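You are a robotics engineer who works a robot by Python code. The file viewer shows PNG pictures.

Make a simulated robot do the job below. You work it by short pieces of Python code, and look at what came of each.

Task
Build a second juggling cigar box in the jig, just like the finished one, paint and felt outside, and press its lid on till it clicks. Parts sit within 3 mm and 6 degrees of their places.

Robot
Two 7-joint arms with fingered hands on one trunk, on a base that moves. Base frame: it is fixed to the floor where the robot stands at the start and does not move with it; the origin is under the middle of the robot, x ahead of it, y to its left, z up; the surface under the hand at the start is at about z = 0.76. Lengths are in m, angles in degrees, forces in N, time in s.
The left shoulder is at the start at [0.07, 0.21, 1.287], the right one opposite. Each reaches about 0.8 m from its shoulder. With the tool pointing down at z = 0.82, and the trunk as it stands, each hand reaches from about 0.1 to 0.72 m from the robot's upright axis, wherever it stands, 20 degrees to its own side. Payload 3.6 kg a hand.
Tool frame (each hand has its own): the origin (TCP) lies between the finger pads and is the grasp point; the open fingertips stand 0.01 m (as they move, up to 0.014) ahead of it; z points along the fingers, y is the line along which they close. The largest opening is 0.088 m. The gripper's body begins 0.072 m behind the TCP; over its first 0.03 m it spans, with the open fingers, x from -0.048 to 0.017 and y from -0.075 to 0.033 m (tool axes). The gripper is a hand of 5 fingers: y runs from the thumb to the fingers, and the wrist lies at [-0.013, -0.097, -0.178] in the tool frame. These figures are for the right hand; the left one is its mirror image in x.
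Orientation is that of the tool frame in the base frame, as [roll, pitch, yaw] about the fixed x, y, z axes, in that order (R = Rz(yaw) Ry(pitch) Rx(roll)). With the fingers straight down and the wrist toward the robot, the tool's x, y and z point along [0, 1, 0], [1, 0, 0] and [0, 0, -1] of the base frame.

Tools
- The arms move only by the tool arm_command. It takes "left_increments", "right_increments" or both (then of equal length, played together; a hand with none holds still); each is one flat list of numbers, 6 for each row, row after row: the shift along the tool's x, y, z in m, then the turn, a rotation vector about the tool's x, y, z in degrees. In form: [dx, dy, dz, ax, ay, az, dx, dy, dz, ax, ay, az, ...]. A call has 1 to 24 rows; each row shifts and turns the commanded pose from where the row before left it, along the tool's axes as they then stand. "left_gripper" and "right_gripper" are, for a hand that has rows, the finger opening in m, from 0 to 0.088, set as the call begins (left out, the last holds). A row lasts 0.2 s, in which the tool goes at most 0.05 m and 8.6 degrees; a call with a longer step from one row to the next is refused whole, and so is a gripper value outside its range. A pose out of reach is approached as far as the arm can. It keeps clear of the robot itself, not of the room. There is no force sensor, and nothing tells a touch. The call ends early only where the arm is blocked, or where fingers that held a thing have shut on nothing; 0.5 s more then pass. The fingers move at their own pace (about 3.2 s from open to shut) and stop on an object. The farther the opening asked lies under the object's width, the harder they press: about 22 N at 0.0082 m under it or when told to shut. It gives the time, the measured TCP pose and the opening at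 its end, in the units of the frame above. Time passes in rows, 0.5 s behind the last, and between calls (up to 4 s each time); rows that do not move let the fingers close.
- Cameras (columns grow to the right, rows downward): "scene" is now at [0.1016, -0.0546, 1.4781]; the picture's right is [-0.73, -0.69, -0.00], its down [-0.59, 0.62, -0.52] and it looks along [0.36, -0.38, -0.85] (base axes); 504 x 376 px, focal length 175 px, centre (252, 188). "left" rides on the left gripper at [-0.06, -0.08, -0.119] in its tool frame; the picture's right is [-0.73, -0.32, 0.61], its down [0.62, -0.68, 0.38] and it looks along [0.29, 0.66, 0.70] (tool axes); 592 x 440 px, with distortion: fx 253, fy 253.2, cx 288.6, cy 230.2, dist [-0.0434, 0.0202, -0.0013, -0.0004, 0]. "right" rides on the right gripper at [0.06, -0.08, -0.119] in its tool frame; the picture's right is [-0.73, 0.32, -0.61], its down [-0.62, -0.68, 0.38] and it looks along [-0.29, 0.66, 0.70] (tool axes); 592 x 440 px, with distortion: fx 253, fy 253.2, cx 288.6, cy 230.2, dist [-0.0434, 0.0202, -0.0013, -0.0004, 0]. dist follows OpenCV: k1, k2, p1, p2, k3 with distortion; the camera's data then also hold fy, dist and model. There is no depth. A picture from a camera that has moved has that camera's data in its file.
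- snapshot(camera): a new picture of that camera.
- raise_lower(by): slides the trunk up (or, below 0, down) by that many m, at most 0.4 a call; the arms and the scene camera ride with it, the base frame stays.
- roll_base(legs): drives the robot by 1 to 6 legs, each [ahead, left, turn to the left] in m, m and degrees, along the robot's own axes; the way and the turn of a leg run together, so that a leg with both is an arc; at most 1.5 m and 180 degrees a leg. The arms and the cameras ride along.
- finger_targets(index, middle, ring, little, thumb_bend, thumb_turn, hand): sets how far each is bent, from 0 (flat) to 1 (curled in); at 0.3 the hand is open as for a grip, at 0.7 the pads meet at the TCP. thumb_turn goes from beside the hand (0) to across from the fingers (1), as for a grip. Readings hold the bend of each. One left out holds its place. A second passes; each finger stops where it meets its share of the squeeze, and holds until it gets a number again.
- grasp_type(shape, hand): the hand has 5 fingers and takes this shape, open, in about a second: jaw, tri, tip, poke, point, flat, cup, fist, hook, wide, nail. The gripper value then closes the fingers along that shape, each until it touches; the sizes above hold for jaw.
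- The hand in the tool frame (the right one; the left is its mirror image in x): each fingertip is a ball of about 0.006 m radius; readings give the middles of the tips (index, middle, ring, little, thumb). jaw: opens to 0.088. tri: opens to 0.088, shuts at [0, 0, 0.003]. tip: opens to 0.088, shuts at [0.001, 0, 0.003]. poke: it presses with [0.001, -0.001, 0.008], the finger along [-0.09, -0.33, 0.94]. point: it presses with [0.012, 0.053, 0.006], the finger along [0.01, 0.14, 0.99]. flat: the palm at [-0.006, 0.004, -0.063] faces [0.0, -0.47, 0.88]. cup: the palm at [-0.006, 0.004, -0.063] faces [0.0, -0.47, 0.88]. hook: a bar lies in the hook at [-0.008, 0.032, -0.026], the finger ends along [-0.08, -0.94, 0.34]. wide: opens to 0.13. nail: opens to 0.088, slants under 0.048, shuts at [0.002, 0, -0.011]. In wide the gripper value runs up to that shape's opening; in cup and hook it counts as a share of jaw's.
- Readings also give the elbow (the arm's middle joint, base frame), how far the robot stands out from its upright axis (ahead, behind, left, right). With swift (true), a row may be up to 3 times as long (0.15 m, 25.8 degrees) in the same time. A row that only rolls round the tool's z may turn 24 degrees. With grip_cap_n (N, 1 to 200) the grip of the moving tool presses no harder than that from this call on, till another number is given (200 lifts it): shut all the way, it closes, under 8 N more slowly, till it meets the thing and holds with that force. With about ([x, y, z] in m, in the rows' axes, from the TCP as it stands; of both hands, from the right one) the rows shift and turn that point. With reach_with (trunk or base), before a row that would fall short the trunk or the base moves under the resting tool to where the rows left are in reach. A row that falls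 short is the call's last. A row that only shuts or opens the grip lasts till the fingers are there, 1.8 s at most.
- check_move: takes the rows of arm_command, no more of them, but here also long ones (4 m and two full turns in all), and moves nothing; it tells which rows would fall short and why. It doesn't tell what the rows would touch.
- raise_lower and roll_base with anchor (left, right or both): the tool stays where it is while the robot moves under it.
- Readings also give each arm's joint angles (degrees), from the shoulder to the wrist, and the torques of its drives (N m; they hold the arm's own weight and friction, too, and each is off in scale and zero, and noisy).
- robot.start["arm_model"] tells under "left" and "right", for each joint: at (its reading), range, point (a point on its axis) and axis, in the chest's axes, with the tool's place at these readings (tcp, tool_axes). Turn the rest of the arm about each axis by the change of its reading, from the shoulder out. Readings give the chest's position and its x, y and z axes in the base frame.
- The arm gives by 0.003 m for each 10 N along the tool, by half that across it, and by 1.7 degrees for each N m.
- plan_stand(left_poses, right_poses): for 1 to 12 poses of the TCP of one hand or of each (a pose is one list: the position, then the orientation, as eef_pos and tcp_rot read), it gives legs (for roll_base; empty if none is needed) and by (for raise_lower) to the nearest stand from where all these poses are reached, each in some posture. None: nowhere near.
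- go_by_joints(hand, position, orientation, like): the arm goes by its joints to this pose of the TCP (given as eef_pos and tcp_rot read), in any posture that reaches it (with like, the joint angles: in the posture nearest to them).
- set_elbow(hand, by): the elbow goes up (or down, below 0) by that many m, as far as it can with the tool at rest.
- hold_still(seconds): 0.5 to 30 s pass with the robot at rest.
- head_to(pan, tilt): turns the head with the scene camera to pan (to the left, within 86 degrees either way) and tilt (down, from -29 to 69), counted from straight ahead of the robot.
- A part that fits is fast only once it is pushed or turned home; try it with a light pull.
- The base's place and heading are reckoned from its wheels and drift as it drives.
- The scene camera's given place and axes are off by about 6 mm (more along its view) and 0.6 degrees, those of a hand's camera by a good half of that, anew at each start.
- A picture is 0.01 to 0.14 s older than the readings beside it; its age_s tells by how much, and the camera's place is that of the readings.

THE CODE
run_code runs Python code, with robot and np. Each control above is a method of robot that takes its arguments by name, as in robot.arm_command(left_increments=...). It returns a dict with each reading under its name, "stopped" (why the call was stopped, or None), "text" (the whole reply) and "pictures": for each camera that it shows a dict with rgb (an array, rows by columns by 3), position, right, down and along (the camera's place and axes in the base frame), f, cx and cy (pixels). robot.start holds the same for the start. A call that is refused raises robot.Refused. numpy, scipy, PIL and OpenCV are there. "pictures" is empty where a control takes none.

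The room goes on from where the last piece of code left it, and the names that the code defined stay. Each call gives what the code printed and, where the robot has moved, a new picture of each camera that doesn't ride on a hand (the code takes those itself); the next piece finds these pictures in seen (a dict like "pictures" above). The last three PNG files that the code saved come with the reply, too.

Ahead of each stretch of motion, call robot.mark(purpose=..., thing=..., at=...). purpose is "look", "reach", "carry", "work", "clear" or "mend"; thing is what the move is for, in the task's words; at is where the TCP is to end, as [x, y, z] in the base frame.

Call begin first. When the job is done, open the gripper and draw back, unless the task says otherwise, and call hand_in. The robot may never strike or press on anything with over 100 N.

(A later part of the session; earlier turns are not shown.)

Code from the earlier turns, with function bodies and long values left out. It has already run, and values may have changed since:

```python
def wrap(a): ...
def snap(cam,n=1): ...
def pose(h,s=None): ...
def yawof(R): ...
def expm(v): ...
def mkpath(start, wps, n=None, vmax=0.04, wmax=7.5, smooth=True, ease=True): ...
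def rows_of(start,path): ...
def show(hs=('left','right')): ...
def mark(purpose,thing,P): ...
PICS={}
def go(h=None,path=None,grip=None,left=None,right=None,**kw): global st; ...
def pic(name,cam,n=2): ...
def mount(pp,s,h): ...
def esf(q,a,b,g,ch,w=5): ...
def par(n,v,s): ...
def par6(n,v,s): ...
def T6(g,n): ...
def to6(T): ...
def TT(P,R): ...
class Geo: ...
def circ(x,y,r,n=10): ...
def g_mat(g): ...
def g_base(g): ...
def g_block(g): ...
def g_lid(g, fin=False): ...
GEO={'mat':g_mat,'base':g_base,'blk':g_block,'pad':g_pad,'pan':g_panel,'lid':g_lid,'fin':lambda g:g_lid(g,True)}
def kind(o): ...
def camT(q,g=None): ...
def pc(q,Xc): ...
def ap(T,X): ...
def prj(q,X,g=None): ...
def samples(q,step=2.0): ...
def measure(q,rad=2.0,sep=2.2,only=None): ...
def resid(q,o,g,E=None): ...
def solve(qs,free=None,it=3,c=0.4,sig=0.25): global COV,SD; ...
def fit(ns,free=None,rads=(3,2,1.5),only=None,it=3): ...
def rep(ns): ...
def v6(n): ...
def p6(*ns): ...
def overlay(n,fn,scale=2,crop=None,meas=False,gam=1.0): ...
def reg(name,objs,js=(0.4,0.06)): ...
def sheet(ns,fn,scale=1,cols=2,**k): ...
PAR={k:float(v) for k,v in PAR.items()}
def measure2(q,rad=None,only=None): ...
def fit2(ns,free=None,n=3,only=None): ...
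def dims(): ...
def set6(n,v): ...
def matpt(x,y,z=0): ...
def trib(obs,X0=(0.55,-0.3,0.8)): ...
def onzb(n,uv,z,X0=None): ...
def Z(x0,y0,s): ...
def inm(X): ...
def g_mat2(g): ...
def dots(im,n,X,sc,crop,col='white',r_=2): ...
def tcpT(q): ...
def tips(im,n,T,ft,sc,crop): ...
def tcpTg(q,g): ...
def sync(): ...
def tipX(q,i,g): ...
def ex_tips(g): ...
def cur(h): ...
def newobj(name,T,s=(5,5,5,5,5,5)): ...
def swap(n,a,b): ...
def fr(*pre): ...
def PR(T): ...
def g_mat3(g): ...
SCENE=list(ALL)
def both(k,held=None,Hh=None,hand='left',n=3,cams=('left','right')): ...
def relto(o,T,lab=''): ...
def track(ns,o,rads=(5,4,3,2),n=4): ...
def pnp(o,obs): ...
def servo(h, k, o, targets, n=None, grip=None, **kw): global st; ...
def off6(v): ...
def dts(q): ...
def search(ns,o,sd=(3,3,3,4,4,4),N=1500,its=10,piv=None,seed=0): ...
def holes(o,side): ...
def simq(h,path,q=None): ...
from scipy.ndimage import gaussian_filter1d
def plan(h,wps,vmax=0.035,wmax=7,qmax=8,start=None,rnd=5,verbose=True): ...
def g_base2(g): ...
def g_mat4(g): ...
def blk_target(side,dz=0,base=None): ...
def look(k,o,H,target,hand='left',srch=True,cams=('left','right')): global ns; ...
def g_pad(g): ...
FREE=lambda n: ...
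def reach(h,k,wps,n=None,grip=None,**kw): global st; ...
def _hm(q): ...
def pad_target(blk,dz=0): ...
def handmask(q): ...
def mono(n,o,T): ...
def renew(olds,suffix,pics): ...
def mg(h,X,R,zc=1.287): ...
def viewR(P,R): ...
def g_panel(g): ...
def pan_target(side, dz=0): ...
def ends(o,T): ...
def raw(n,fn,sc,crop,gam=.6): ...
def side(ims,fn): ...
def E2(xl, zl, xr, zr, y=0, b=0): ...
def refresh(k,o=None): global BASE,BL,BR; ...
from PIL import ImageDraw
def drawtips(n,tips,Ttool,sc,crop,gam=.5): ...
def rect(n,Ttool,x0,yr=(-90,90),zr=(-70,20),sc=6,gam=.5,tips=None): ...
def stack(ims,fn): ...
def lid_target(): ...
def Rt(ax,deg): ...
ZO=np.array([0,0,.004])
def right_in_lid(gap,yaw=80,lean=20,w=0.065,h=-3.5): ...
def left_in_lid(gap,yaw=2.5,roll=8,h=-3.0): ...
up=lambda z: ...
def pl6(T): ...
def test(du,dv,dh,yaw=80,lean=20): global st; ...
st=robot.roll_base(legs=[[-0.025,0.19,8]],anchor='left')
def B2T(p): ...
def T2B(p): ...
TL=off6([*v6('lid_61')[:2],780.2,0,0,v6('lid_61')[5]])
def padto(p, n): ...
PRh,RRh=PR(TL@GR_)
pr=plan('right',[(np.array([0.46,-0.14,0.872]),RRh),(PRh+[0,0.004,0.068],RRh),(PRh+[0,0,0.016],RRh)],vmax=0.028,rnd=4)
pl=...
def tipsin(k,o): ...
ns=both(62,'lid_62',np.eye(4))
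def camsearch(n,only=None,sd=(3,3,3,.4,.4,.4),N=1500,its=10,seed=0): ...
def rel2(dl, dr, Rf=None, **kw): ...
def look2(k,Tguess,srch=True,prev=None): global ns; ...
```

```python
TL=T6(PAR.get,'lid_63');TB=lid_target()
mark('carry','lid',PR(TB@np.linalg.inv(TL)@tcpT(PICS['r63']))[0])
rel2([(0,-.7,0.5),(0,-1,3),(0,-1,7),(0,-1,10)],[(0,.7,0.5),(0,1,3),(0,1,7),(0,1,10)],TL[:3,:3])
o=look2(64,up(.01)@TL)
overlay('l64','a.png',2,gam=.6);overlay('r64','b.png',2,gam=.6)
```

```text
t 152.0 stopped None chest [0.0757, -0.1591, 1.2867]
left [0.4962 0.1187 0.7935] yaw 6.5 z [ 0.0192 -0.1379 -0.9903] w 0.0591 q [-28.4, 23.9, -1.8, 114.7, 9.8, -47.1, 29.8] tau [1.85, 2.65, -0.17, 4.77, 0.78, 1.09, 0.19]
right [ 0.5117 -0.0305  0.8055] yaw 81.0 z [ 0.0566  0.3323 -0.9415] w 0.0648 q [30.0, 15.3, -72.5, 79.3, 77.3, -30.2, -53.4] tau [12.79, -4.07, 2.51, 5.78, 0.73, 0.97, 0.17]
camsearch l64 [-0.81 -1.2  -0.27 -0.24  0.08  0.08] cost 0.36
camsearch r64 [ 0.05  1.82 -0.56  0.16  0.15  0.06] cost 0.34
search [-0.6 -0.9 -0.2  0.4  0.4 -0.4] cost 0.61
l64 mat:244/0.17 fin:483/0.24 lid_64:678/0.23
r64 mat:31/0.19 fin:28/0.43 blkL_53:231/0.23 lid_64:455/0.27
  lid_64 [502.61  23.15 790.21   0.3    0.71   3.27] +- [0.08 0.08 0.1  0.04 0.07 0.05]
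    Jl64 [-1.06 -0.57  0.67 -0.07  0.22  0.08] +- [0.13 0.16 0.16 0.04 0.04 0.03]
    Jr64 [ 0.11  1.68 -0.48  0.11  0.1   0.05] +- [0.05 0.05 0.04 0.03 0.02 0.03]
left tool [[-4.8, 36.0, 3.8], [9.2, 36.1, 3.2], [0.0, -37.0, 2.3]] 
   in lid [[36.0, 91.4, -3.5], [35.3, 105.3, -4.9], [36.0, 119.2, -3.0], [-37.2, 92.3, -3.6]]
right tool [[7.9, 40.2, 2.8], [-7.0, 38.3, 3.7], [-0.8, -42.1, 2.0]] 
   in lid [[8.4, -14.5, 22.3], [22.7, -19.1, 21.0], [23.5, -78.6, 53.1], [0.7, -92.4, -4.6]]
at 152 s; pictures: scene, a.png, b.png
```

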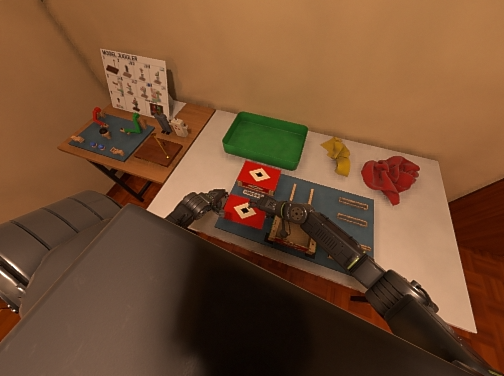

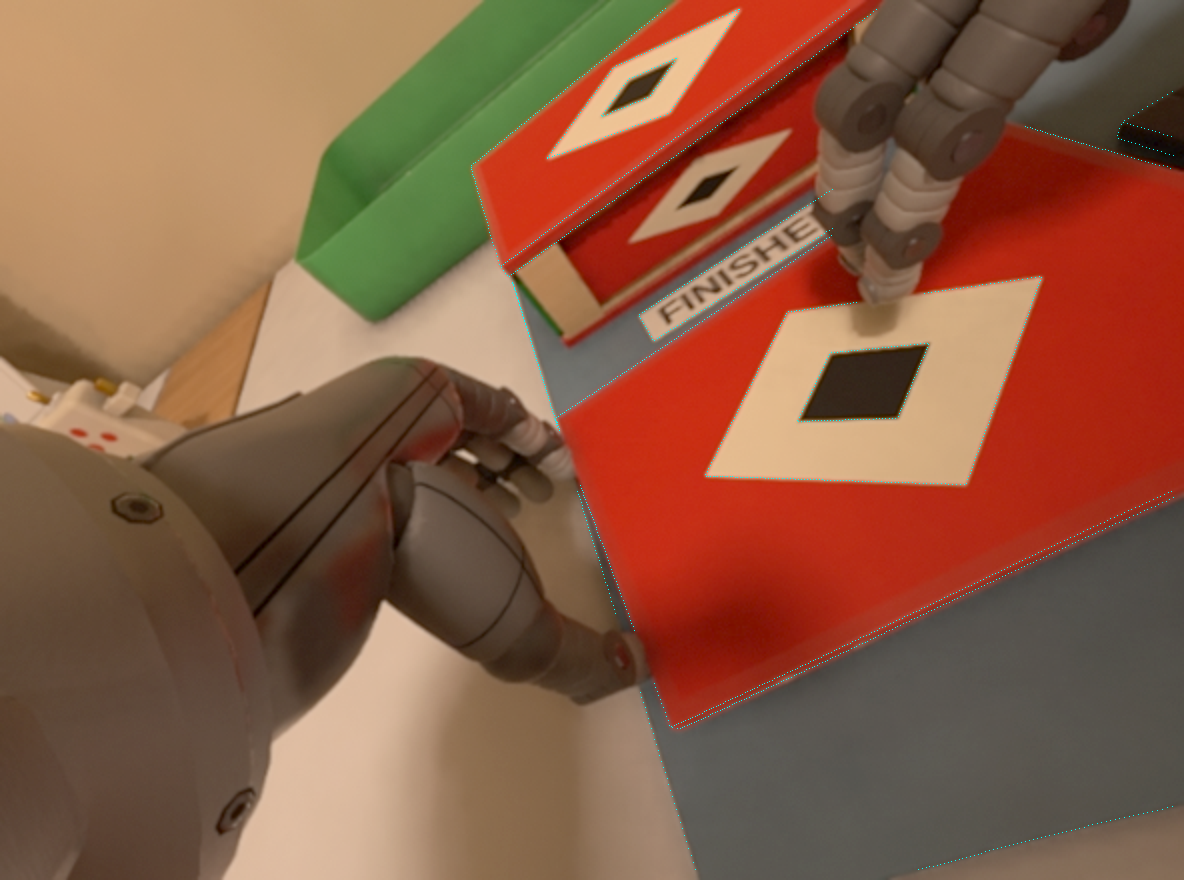

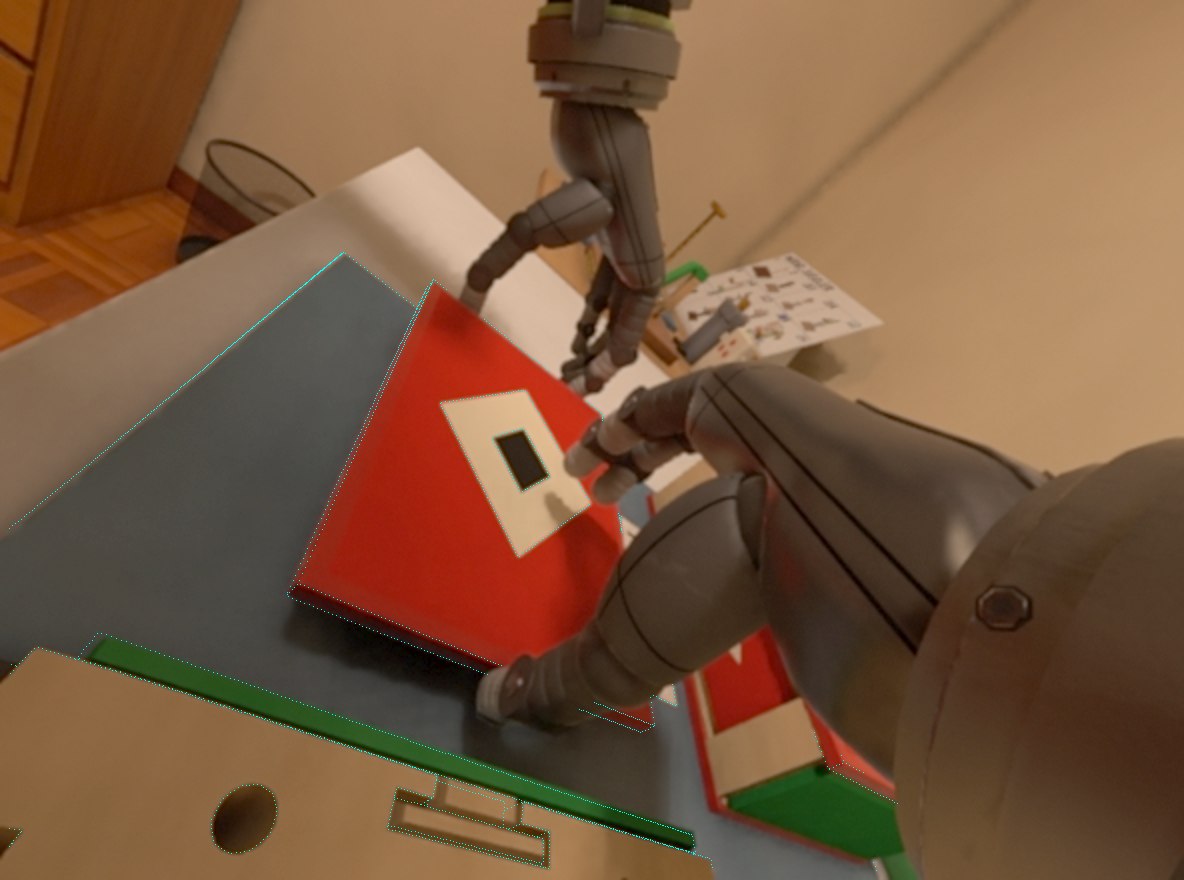

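```python
def carry2(k,o,Ts,sq=None,**kw):
    # move both hands rigidly so that lid o (seen in pictures k) passes through poses Ts; sq = extra inward mm for each hand per row
    global st
    a={}
    for h,sg in(('left',-1),('right',1)):
        T0=tcpT(PICS[h[0]+str(k)]);G=np.linalg.inv(T6(PAR.get,o))@T0
        a[h+'_increments']=rows_of(PR(T0),[PR(T@off6([0,sg*(sq[i] if sq is not None else 0),0,0,0,0])@G) for i,T in enumerate(Ts)])
    if kw.pop('check',False): print(robot.check_move(**a)['text']);return
    st=robot.arm_command(**a,**kw);show()
T0=T6(PAR.get,'lid_64');P0,R0=PR(T0);P1,R1=PR(up(.013)@TB)
fine=mkpath((P0,R0),[(np.r_[P0[:2],0.850],R0),(np.r_[P1[:2],0.850],R1),(P1,R1)],vmax=0.001,ease=False)
Ps=np.array([P0]+[x[0] for x in fine]);Ps=gaussian_filter1d(np.pad(Ps,((40,40),(0,0)),mode='reflect',reflect_type='odd'),10,axis=0)[40:-40]
cs=np.r_[0,np.cumsum(np.linalg.norm(np.diff(Ps,axis=0),axis=1))];N=22;w=np.minimum(1,np.minimum((np.arange(N)+1)/4,(N-np.arange(N))/5))
idx=np.searchsorted(cs,np.cumsum(w)/w.sum()*cs[-1]-1e-9).clip(1,len(fine));Ts=[TT(Ps[i],fine[i-1][1]) for i in idx]
print(np.round(Ps[idx]*1000).tolist())
carry2(64,'lid_64',Ts)
o=look2(65,Ts[-1]);relto(o,TB)
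overlay('l65','a.png',2,gam=.6);overlay('r65','b.png',2,gam=.6)
```

```text
[[503.0, 23.0, 794.0], [503.0, 23.0, 802.0], [503.0, 23.0, 813.0], [503.0, 23.0, 828.0], [502.0, 21.0, 842.0], [501.0, 10.0, 850.0], [500.0, -5.0, 850.0], [499.0, -20.0, 850.0], [498.0, -35.0, 850.0], [496.0, -49.0, 850.0], [495.0, -64.0, 850.0], [494.0, -79.0, 850.0], [493.0, -93.0, 850.0], [491.0, -108.0, 850.0], [490.0, -123.0, 850.0], [489.0, -138.0, 850.0], [488.0, -153.0, 850.0], [486.0, -168.0, 850.0], [485.0, -179.0, 849.0], [485.0, -186.0, 843.0], [485.0, -188.0, 838.0], [484.0, -188.0, 836.0]]
t 156.8 stopped None chest [0.0759, -0.1602, 1.2871]
left [ 0.483  -0.0936  0.8384] yaw 3.9 z [ 0.0216 -0.1415 -0.9897] w 0.0599 q [-16.2, 9.7, -33.4, 119.4, -22.2, -68.1, 48.0] tau [2.16, -3.66, -4.15, 4.2, 0.9, 1.8, 0.09]
right [ 0.4925 -0.2438  0.8516] yaw 78.9 z [ 0.0782  0.3298 -0.9408] w 0.0655 q [23.1, 49.7, -60.9, 101.4, 102.2, -35.5, -73.1] tau [10.59, 1.19, 3.25, 5.01, 1.01, 0.7, 0.08]
camsearch l65 [-0.96 -0.29 -1.09 -0.06  0.    0.08] cost 0.67
camsearch r65 [-0.16  2.73 -1.04 -0.04  0.17 -0.  ] cost 0.68
search [ 0.1 -0.5 -2.2 -1.4 -7.9 -0.2] cost 0.46
l65 mat:331/0.22 base2_53:174/0.48 fin:95/0.36 blkL_53:39/0.20 lid_65:631/0.29
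r65 mat:377/0.19 base2_53:121/0.33 fin:18/0.13 blkR_53:92/0.34 blkL_53:43/0.19 lid_65:410/0.29
  lid_65 [ 484.43 -188.5   832.95   -1.37   -7.99    0.26] +- [0.04 0.06 0.09 0.04 0.08 0.05]
    Jl65 [-0.91  0.51 -0.85 -0.01  0.04  0.12] +- [0.13 0.15 0.09 0.03 0.03 0.03]
    Jr65 [-0.28  2.91 -1.33 -0.04  0.19  0.02] +- [0.15 0.11 0.09 0.02 0.03 0.02]
left tool [[-4.9, 35.8, 4.7], [9.2, 36.1, 3.2], [0.0, -37.0, 2.3]] 
   in lid [[34.7, 91.1, -4.0], [34.1, 105.3, -4.1], [35.0, 119.1, -2.0], [-37.4, 91.5, 7.0]]
right tool [[7.9, 40.2, 2.8], [-7.0, 38.3, 3.7], [-0.1, -40.1, 2.0]] 
   in lid [[11.8, -16.7, 23.7], [25.8, -21.1, 20.4], [31.7, -81.4, 50.2], [0.9, -91.9, -3.3]]
 lid_65 rel [-0.04 -0.31 10.35 -1.37 -7.99 -0.3 ] +- [0.04 0.06 0.09 0.04 0.08 0.05]
at 157 s; pictures: scene, a.png, b.png
```

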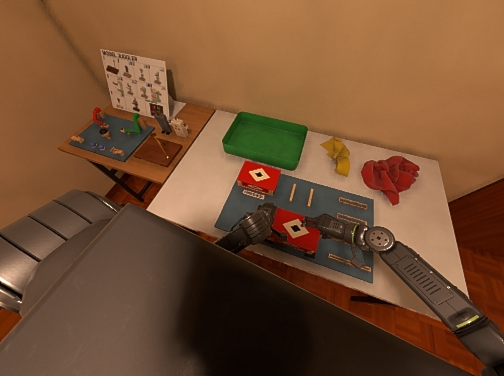

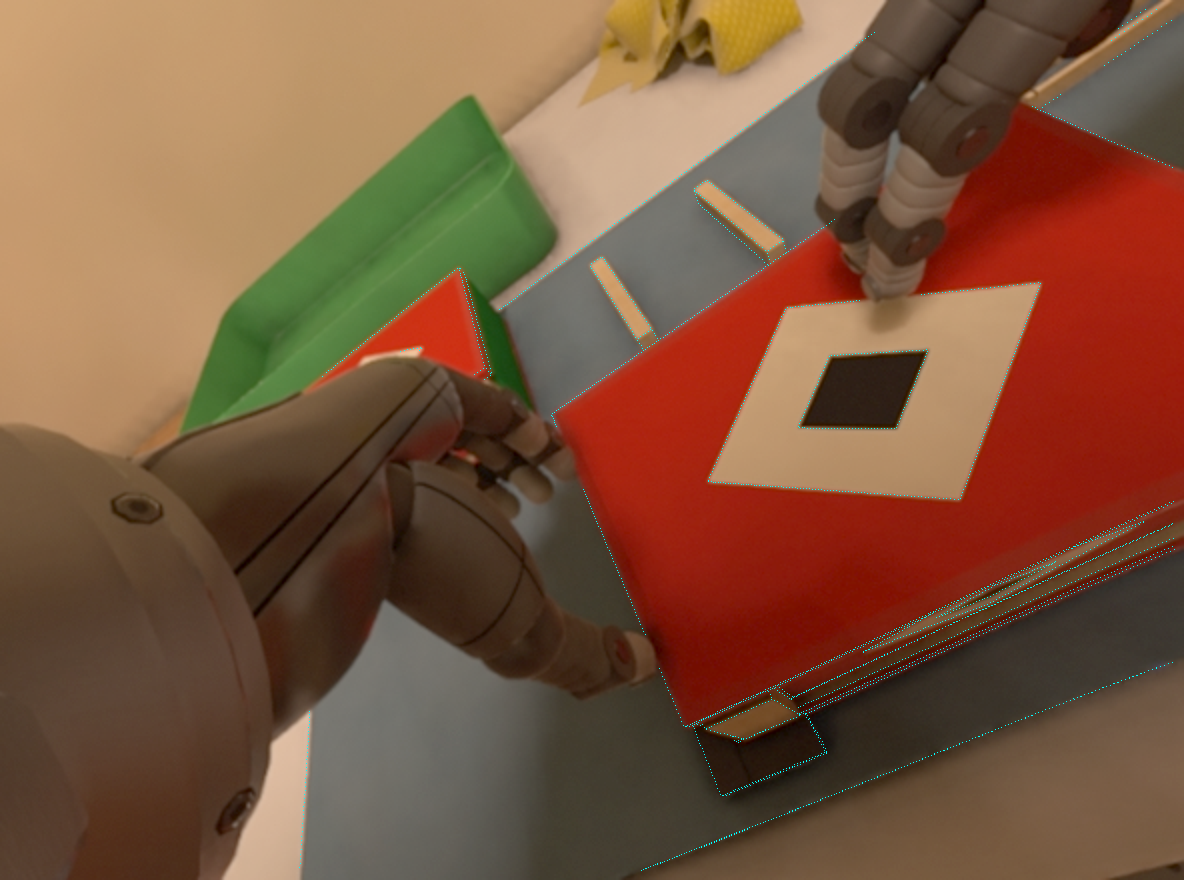

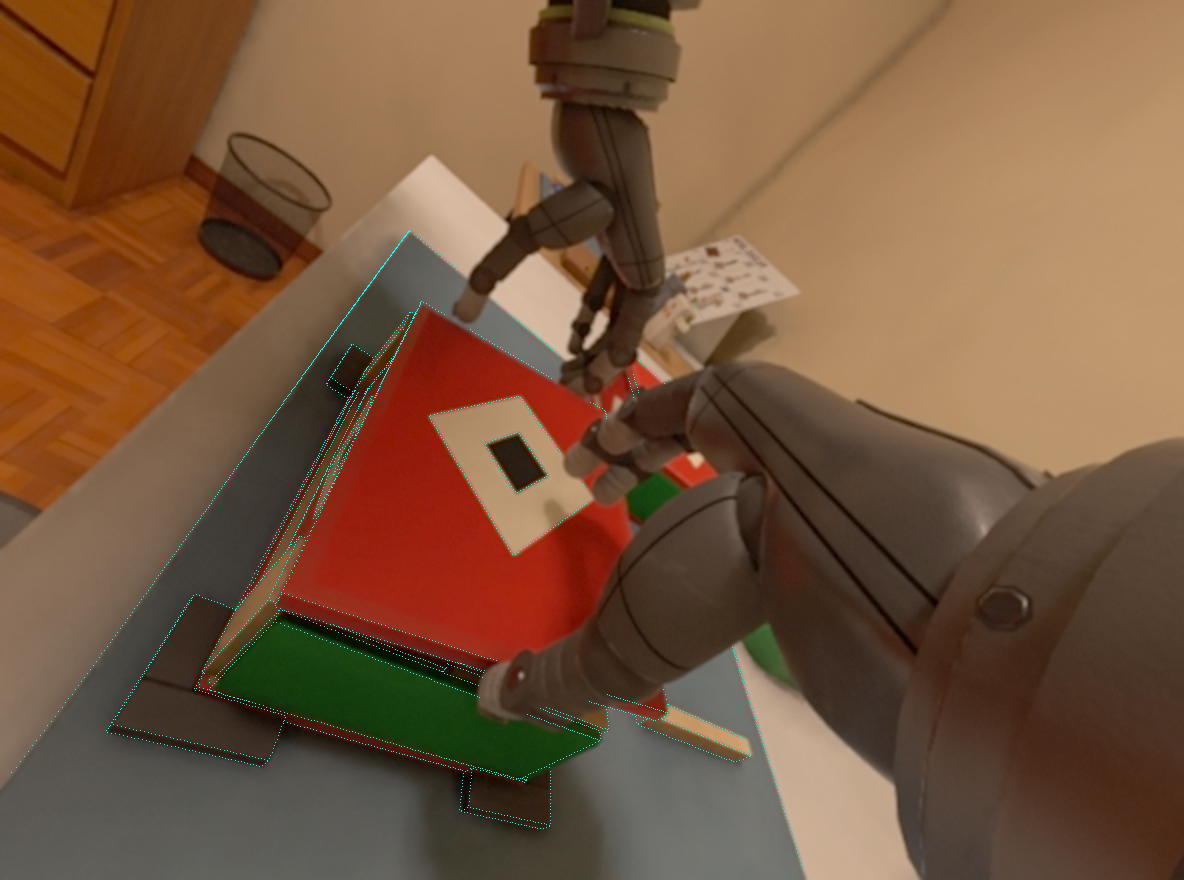

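```python
print({k:round(float(v),2) for k,v in PAR.items() if '.' not in k})
refresh(65,o);p6(o);TB=lid_target();relto(o,TB)
T=T6(PAR.get,o);Trel=np.linalg.inv(TB)@T
for sx in(-1,1):
    for sy in(-1,1):
        print(sx,sy,np.round(ap(Trel,np.array([[31*sx,73.5*sy,-6],[31*sx,73.5*sy,-13],[57.2*sx,82.5*sy,-6]])/1000)*1000+[0,0,6],2).tolist())
im=raw('r65',None,6,(120,270,350,400),.4);d=ImageDraw.Draw(im)
for sx in(-1,1):
    for z in(-6,-13):
        th=np.linspace(0,2*np.pi,16);uv=prj(PICS['r65'],ap(T,np.c_[31*sx+2.5*np.cos(th),-73.5+2.5*np.sin(th),th*0+z]/1000))
        for p in uv: d.point([(p[0]-120)*6,(p[1]-270)*6],fill=(0,255,255))
im.save('a.png')
overlay('l65','b.png',6,(290,290,460,410),gam=.5)
```

```text
{'m_x0': -80.0, 'm_x1': 269.19, 'm_y0': -309.0, 'm_y1': 309.64, 's_y': 39.95, 's_yc': 0.16, 's_x0': 135.03, 's_x1': 224.79, 's_w': 4.85, 's_h': 11.65, 'j_a': 69.63, 'j_b': 99.43, 'j_w': 12.0, 'j_l': 36.74, 'j_h': 4.98, 'lb_x0': 104.9, 'lb_x1': 125.37, 'lb_y0': 154.85, 'lb_y1': 254.95, 'sp1_x': -38.0, 'sp2_x': 37.5, 'sf1_x': 133.15, 'sf2_x': 213.08, 'st_y': -219.65, 'sp_a': 7.2, 'sp_b': 74.0, 'sf_a': 9.74, 'sf_b': 59.06, 'st_h': 10.0, 'W': 57.3, 'L': 87.3, 'tb': 6.0, 'b_in': 1.7, 'hy': 30.97, 'py': 73.5, 'ph': 12.5, 'bt': 10.0, 'bl': 57.46, 'bh': 42.92, 'gy': 50.47, 'gw': 2.3, 'gd': 5.97, 'tn': 8.09, 'tk': 13.93, 'td0': 3.01, 'td1': 7.85, 'hx': -0.0, 'hr': 3.14, 'ft': 3.2, 'fl': 54.02, 'fh': 41.77, 'kn': 7.0, 'kk': 13.62, 'kd0': 4.4, 'kd1': 7.68, 'kz0': 0.34, 'kz1': 41.78, 'pt': 1.86, 'pl': 69.13, 'pnh': 42.54, 'pr': 63.34, 'pd_a': 38.07, 'pd_b': 13.46, 'pe_a': 16.52, 'pe_b': 5.09, 'lW': 57.2, 'lL': 87.37, 'lt': 5.8, 'ld_a': 38.08, 'ld_b': 49.82, 'le_a': 14.77, 'le_b': 19.71, 'bias': -0.36, 'duleft': -0.46, 'dvleft': -0.21, 'duright': -0.39, 'dvright': -0.42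, 'duscene': -0.5, 'dvscene': -0.5, 'tip_z': 4.19, 'tip_y': 0.6, 'thm_z': 4.47, 'thm_y': 0.05, 'thm_x': 0.66, 'b_dz': 0.15, 'nz0': 3.0, 'nz1': 39.56, 'pz': 3.03, 'pb': 1.9}
 blkR_65 rel [ 0.31 -0.08 -0.16  0.    0.   -0.03] +- [0.1  0.14 0.18 0.   0.   0.1 ]
 blkL_65 rel [-0.09  0.22  0.06  0.    0.   -0.63] +- [0.08 0.25 0.27 0.   0.   0.23]
base2_65 [ 484.73 -188.02  767.69    0.      0.      0.51] +- [0.07 0.16 0.1  0.   0.   0.08]
  lid_65 [ 484.51 -188.43  832.89   -1.36   -8.08    0.23] +- [0.07 0.08 0.11 0.04 0.09 0.05]
 lid_65 rel [-0.07 -0.21 10.29 -1.36 -8.08 -0.34] +- [0.07 0.08 0.11 0.04 0.09 0.05]
-1 -1 [[-30.48, -73.7, 7.73], [-29.49, -73.87, 0.8], [-56.48, -82.59, 4.26]]
-1 1 [[-29.37, 73.25, 4.25], [-28.39, 73.08, -2.68], [-55.24, 82.36, 0.36]]
1 -1 [[30.91, -73.96, 16.44], [31.89, -74.13, 9.51], [56.78, -83.06, 20.34]]
1 1 [[32.01, 73.0, 12.97], [32.99, 72.83, 6.04], [58.02, 81.89, 16.44]]
at 157 s; pictures: a.png, b.png
```

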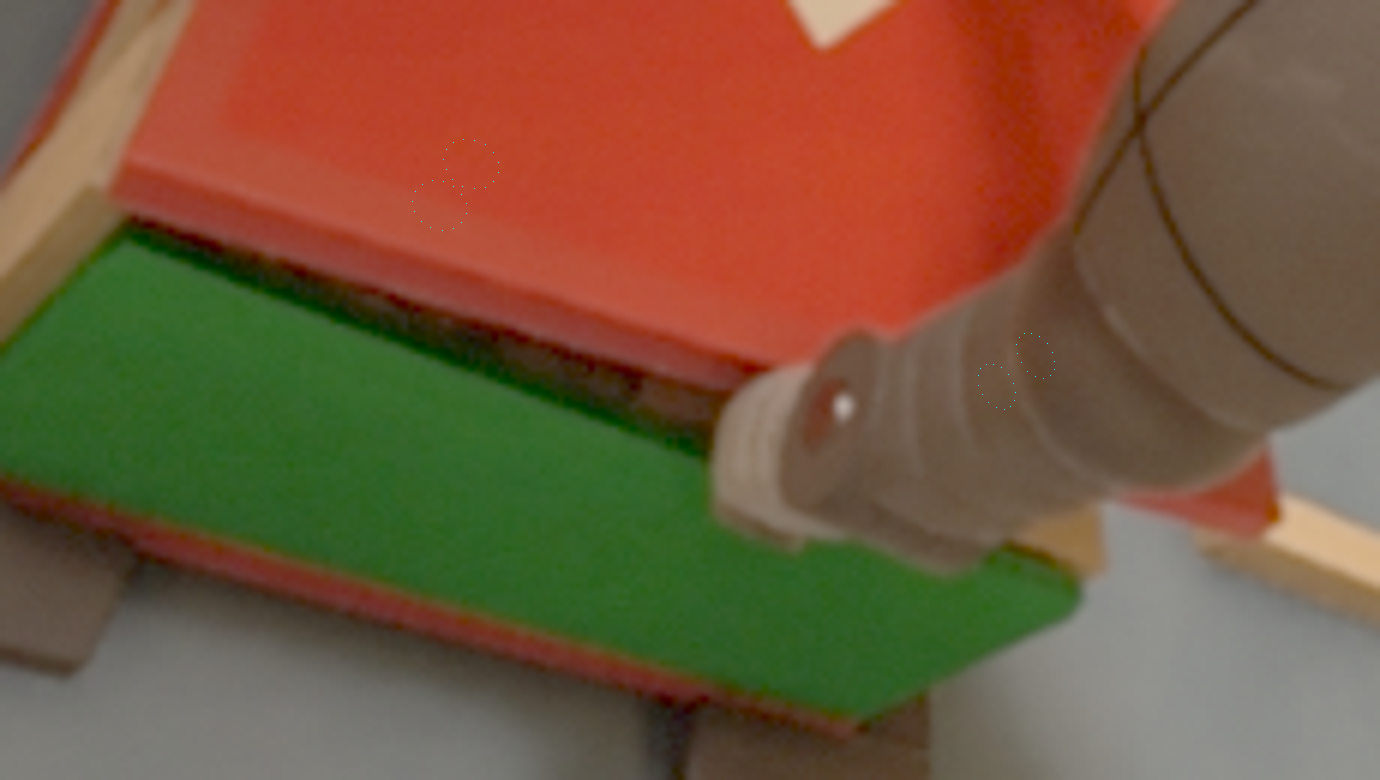

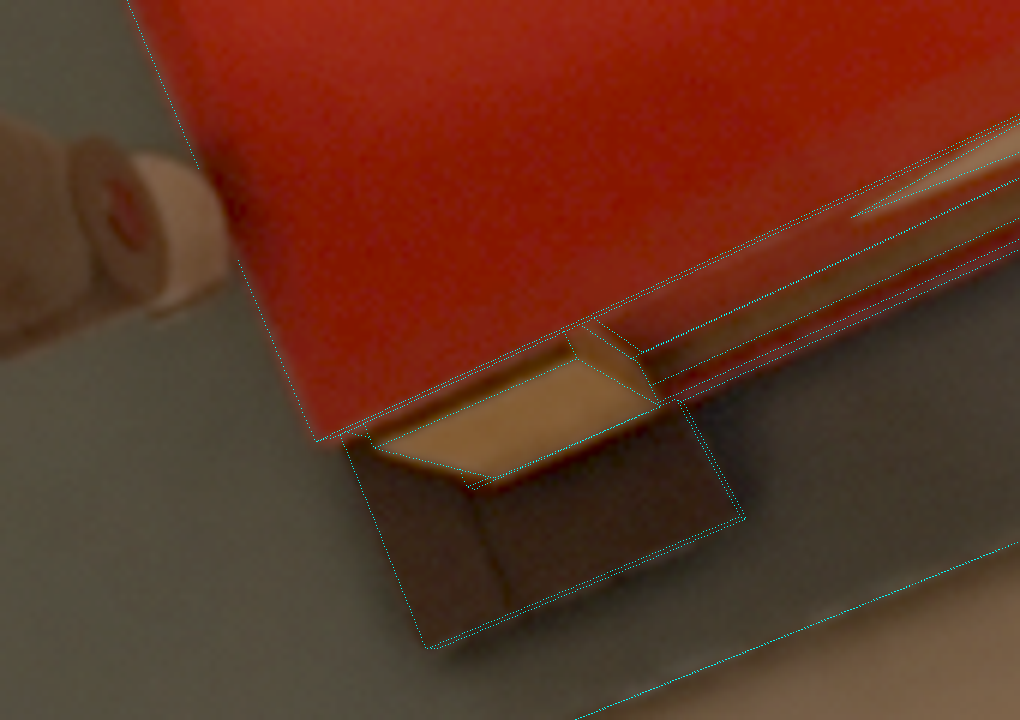

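```python
def bypoints(k,o,Ts,cl,cr,yl=None,**kw):
    global st
    a={};T=T6(PAR.get,o)
    for h,c in(('left',cl),('right',cr)):
        T0=tcpT(PICS[h[0]+str(k)]);c=np.array([c])/1000;c0=ap(T,c)[0];P0,R0=PR(T0);path=[]
        for i,Tn in enumerate(Ts):
            dR=Rt('z',yl[i]) if(h=='left' and yl is not None) else np.eye(3)
            path.append((ap(Tn,c)[0]+dR@(P0-c0),dR@R0))
        print(h,np.round([(ap(Tn,c)[0]-c0)*1000 for Tn in Ts],2).tolist())
        a[h+'_increments']=rows_of((P0,R0),path)
    st=robot.arm_command(**a,**kw);show()
Ts=[TB@off6(v) for v in([-1.0,-0.1,9.2,-0.7,-8,-0.1],[-1.5,0,7.6,0,-7.5,0],[-1.0,0,5.7,0,-5.7,0],[-0.7,0,4.0,0,-4.0,0],[-0.4,0,2.2,0,-2.2,0])]
bypoints(65,o,Ts,(34.7,87.4,-4),(0.9,-87.4,-3.3),yl=[-.6,-1.3,-2,-2,-2])
o=look2(66,Ts[-1]);relto(o,TB)
overlay('l66','a.png',2,gam=.6);overlay('r66','b.png',4,(40,120,400,430),gam=.6)
```

```text
left [[-1.36, 0.27, -0.13], [-2.08, 0.45, -0.97], [-1.58, 0.46, -3.97], [-1.31, 0.46, -6.71], [-1.08, 0.46, -9.6]]
right [[-0.5, 0.12, -2.09], [-0.8, 0.26, -4.77], [-0.4, 0.26, -6.71], [-0.2, 0.26, -8.44], [0.0, 0.26, -10.27]]
t 158.3 stopped None chest [0.0761, -0.1602, 1.287]
left [ 0.481  -0.0924  0.8297] yaw 2.2 z [ 0.0208 -0.1385 -0.9901] w 0.0589 q [-15.2, 12.3, -34.8, 117.9, -21.1, -66.5, 49.6] tau [1.9, -3.84, -4.51, 4.6, 0.95, 2.04, 0.06]
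right [ 0.4915 -0.2454  0.8396] yaw 78.9 z [ 0.0779  0.3282 -0.9414] w 0.0646 q [22.3, 48.7, -60.7, 99.4, 102.9, -35.6, -75.3] tau [10.27, 0.5, 3.32, 5.17, 1.05, 0.64, 0.1]
camsearch l66 [-1.31 -0.23  0.1   0.07  0.09 -0.01] cost 0.57
camsearch r66 [-1.12  0.91 -2.12 -0.01  0.18  0.01] cost 0.48
search [ 0.3  0.2  0.8  0.2  0.8 -0.2] cost 0.52
l66 mat:375/0.39 base2_65:178/0.20 fin:112/0.18 blkL_65:43/0.17 lid_66:677/0.38
r66 mat:404/0.23 base2_65:120/0.20 fin:27/0.28 blkR_65:74/0.16 blkL_65:45/0.22 lid_66:405/0.25
  lid_66 [ 484.56 -187.92  825.53    0.29   -1.22    0.36] +- [0.04 0.06 0.1  0.04 0.08 0.05]
    Jl66 [-1.27  0.07  0.33  0.02  0.13  0.01] +- [0.11 0.14 0.09 0.03 0.02 0.02]
    Jr66 [-1.14  1.02 -2.   -0.02  0.17  0.01] +- [0.16 0.12 0.09 0.03 0.03 0.02]
left tool [[-4.6, 35.7, 2.7], [9.2, 36.1, 3.2], [0.0, -37.0, 2.3]] 
   in lid [[34.3, 91.7, -3.0], [34.2, 105.3, -5.5], [35.3, 119.1, -3.6], [-38.5, 93.9, -2.6]]
right tool [[7.9, 40.2, 2.8], [-7.0, 38.3, 3.7], [-0.4, -38.7, 2.5]] 
   in lid [[8.7, -17.0, 22.0], [23.0, -21.5, 20.4], [25.1, -80.9, 52.6], [1.4, -91.7, -3.9]]
 lid_66 rel [-0.02  0.31  2.93  0.29 -1.22 -0.21] +- [0.04 0.06 0.1  0.04 0.08 0.05]
at 158 s; pictures: scene, a.png, b.png
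```

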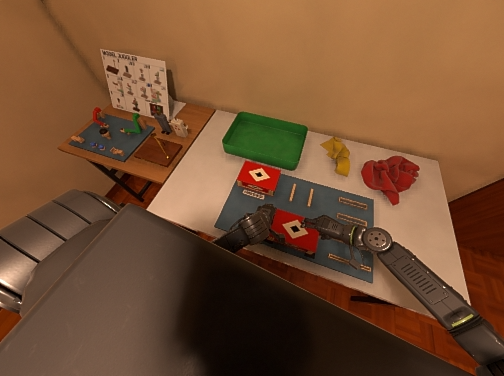

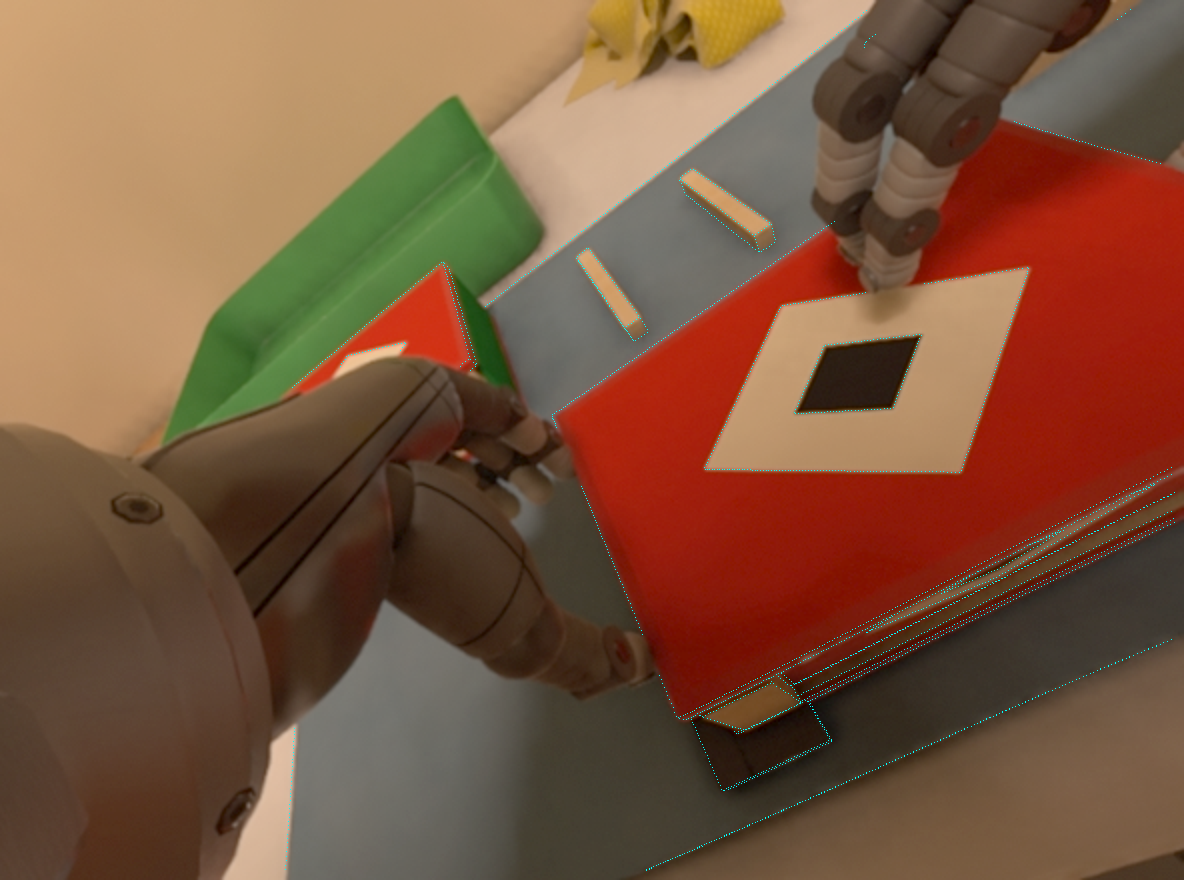

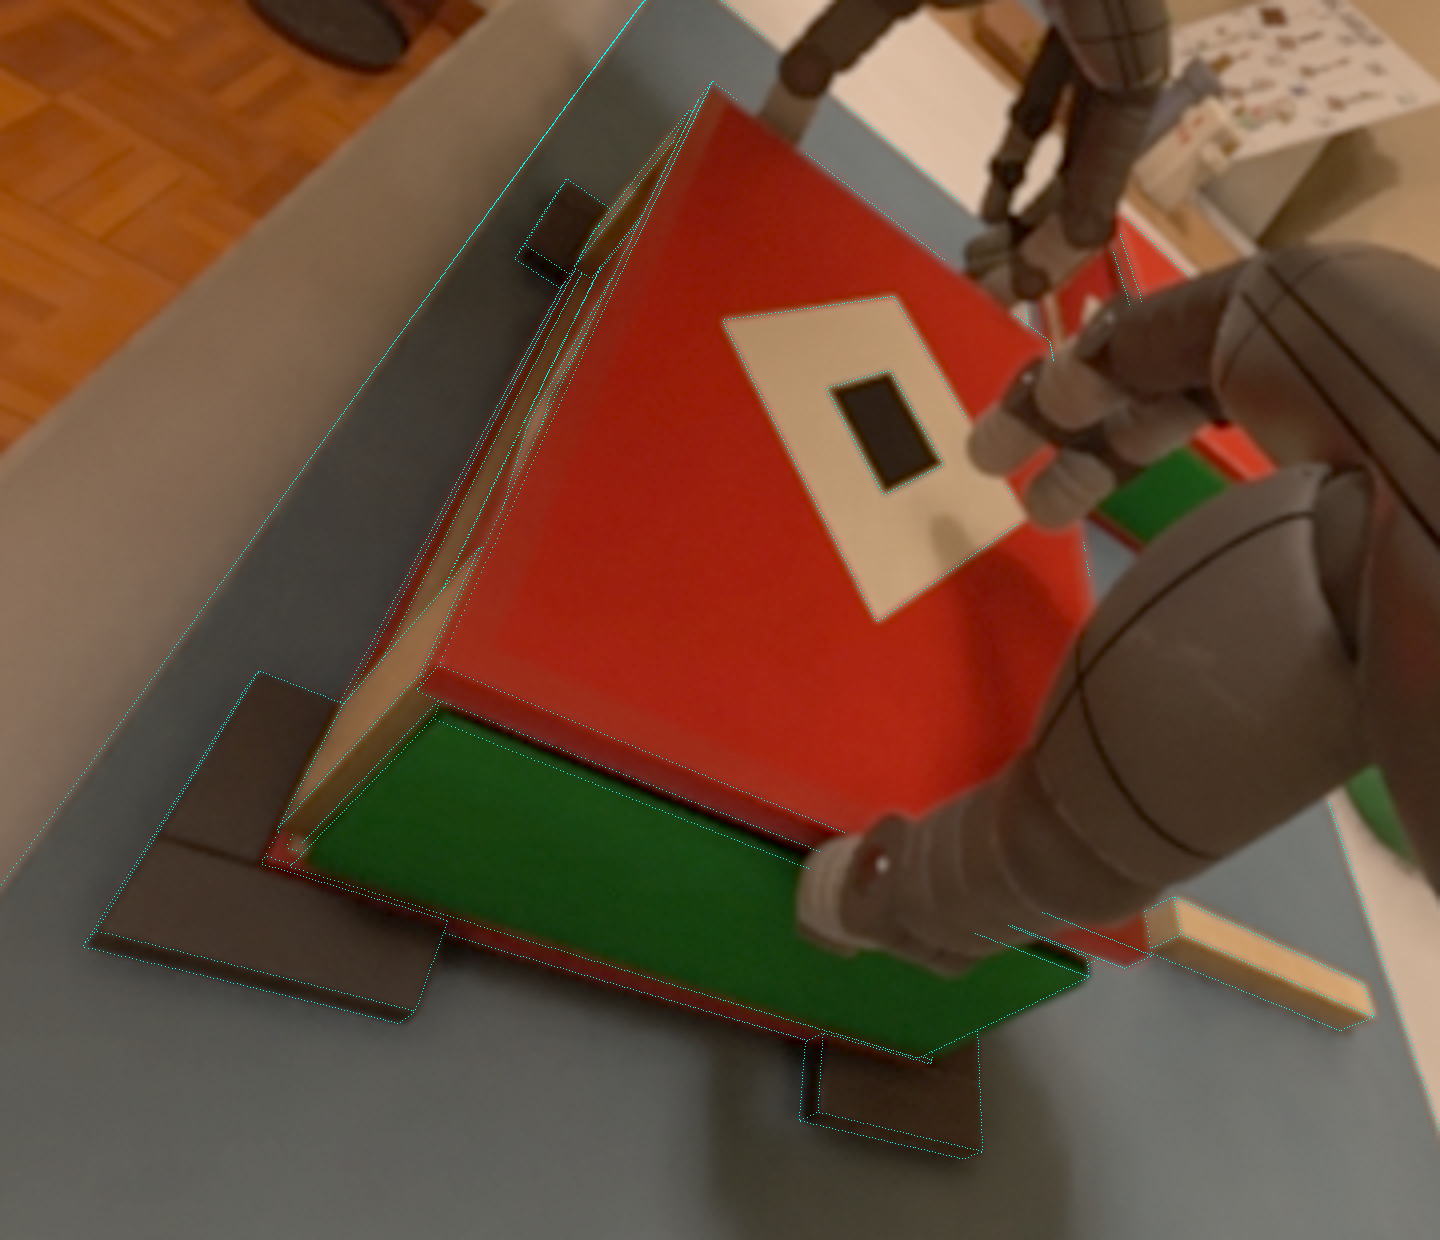

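```python
def two(k,pathL,pathR,**kw):
    global st
    a={h+'_increments':rows_of(PR(tcpT(PICS[h[0]+str(k)])),p) for h,p in(('left',pathL),('right',pathR))}
    if kw.pop('check',False): print(robot.check_move(**a)['text']);return
    st=robot.arm_command(**a,**kw);show()
def tippath(h,k,tip,ds,dRs):
    P0,R0=PR(tcpT(PICS[h[0]+str(k)]));tip=np.array(tip)/1000+ZO;c0=P0+R0@tip;out=[]
    for d,dR in zip(ds,dRs):
        R=R0@dR;out.append((c0+TB[:3,:3]@np.array(d)/1000-R@tip,R))
    return out
f=[0,0,0,0.15,0.45,0.8,1]
pL=tippath('left',66,(0,0,3),[(0,0.5,-1.2),(0,4,-1.4),(0,7,1),(0,6,11),(0.5,-3,17),(1.5,-16,16),(2,-25,12)],[Rt('y',5*x) for x in f])
pR=tippath('right',66,(0,-39,3),[(0,-0.5,-1.0),(0,-4,-1.2),(0,-7,1),(0,-6,12),(-.5,1,18),(-1,11,17),(-1,18,13)],[Rt('x',10*x) for x in f])
mark('work','lid',pR[-1][0]-[0,0,0.008])
two(66,pL,pR)
o=look2(67,up(.0015)@TB);relto(o,TB)
overlay('l67','a.png',2,gam=.6);raw('r67','b.png',4,(40,120,400,430),gam=.6)
```

```text
t 160.2 stopped None chest [0.0761, -0.1606, 1.2869]
left [ 0.4859 -0.112   0.8429] yaw 4.0 z [ 0.0208 -0.0475 -0.9987] w 0.0628 q [-12.3, 6.4, -38.2, 116.3, -28.7, -74.4, 48.3] tau [0.64, -12.46, -18.24, 4.62, 4.68, 4.82, -0.14]
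right [ 0.4909 -0.2273  0.8472] yaw 78.6 z [ 0.043   0.1509 -0.9876] w 0.0705 q [31.3, 47.6, -69.8, 105.5, 78.3, -37.3, -46.1] tau [14.61, -10.16, 4.56, 9.91, 2.03, 3.78, 0.35]
camsearch l67 [-0.21 -1.77 -0.78  0.13 -0.03  0.17] cost 0.71
camsearch r67 [-0.71  1.18 -1.63  0.04  0.28  0.04] cost 0.71
search [ 3.4 -3.3 11.4 -0.7 -8.2 -8.6] cost 0.72
l67 mat:220/0.23 base2_65:174/0.38 fin:56/0.45 blkL_65:64/0.52 lid_67:637/0.42
r67 mat:359/0.27 base2_65:96/0.20 fin:9/0.10 blkR_65:58/0.47 blkL_65:47/0.28 lid_67:435/0.31
  lid_67 [ 488.34 -191.11  834.1    -0.17   -9.08   -8.21] +- [0.05 0.07 0.14 0.05 0.1  0.04]
    Jl67 [ 0.08 -0.55 -0.29  0.19 -0.08  0.13] +- [0.16 0.15 0.1  0.03 0.04 0.03]
    Jr67 [-0.76  1.76 -1.47  0.14  0.23  0.01] +- [0.18 0.12 0.09 0.03 0.03 0.02]
left tool [[2.6, 46.4, 0.4], [11.6, 37.4, 2.9], [0.0, -37.0, 2.3]] 
   in lid [[32.6, 89.7, -0.8], [21.6, 96.5, -2.2], [20.0, 107.5, 1.2], [-47.9, 69.7, 8.6]]
right tool [[7.9, 40.2, 2.8], [-7.4, 37.5, 3.1], [2.3, -55.2, 0.2]] 
   in lid [[5.9, 2.4, 10.7], [20.8, -1.0, 7.8], [37.4, -52.2, 47.0], [4.2, -92.3, -2.3]]
 lid_67 rel [ 3.72 -2.93 11.5  -0.17 -9.08 -8.78] +- [0.05 0.07 0.14 0.05 0.1  0.04]
at 160 s; pictures: scene, a.png, b.png
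```

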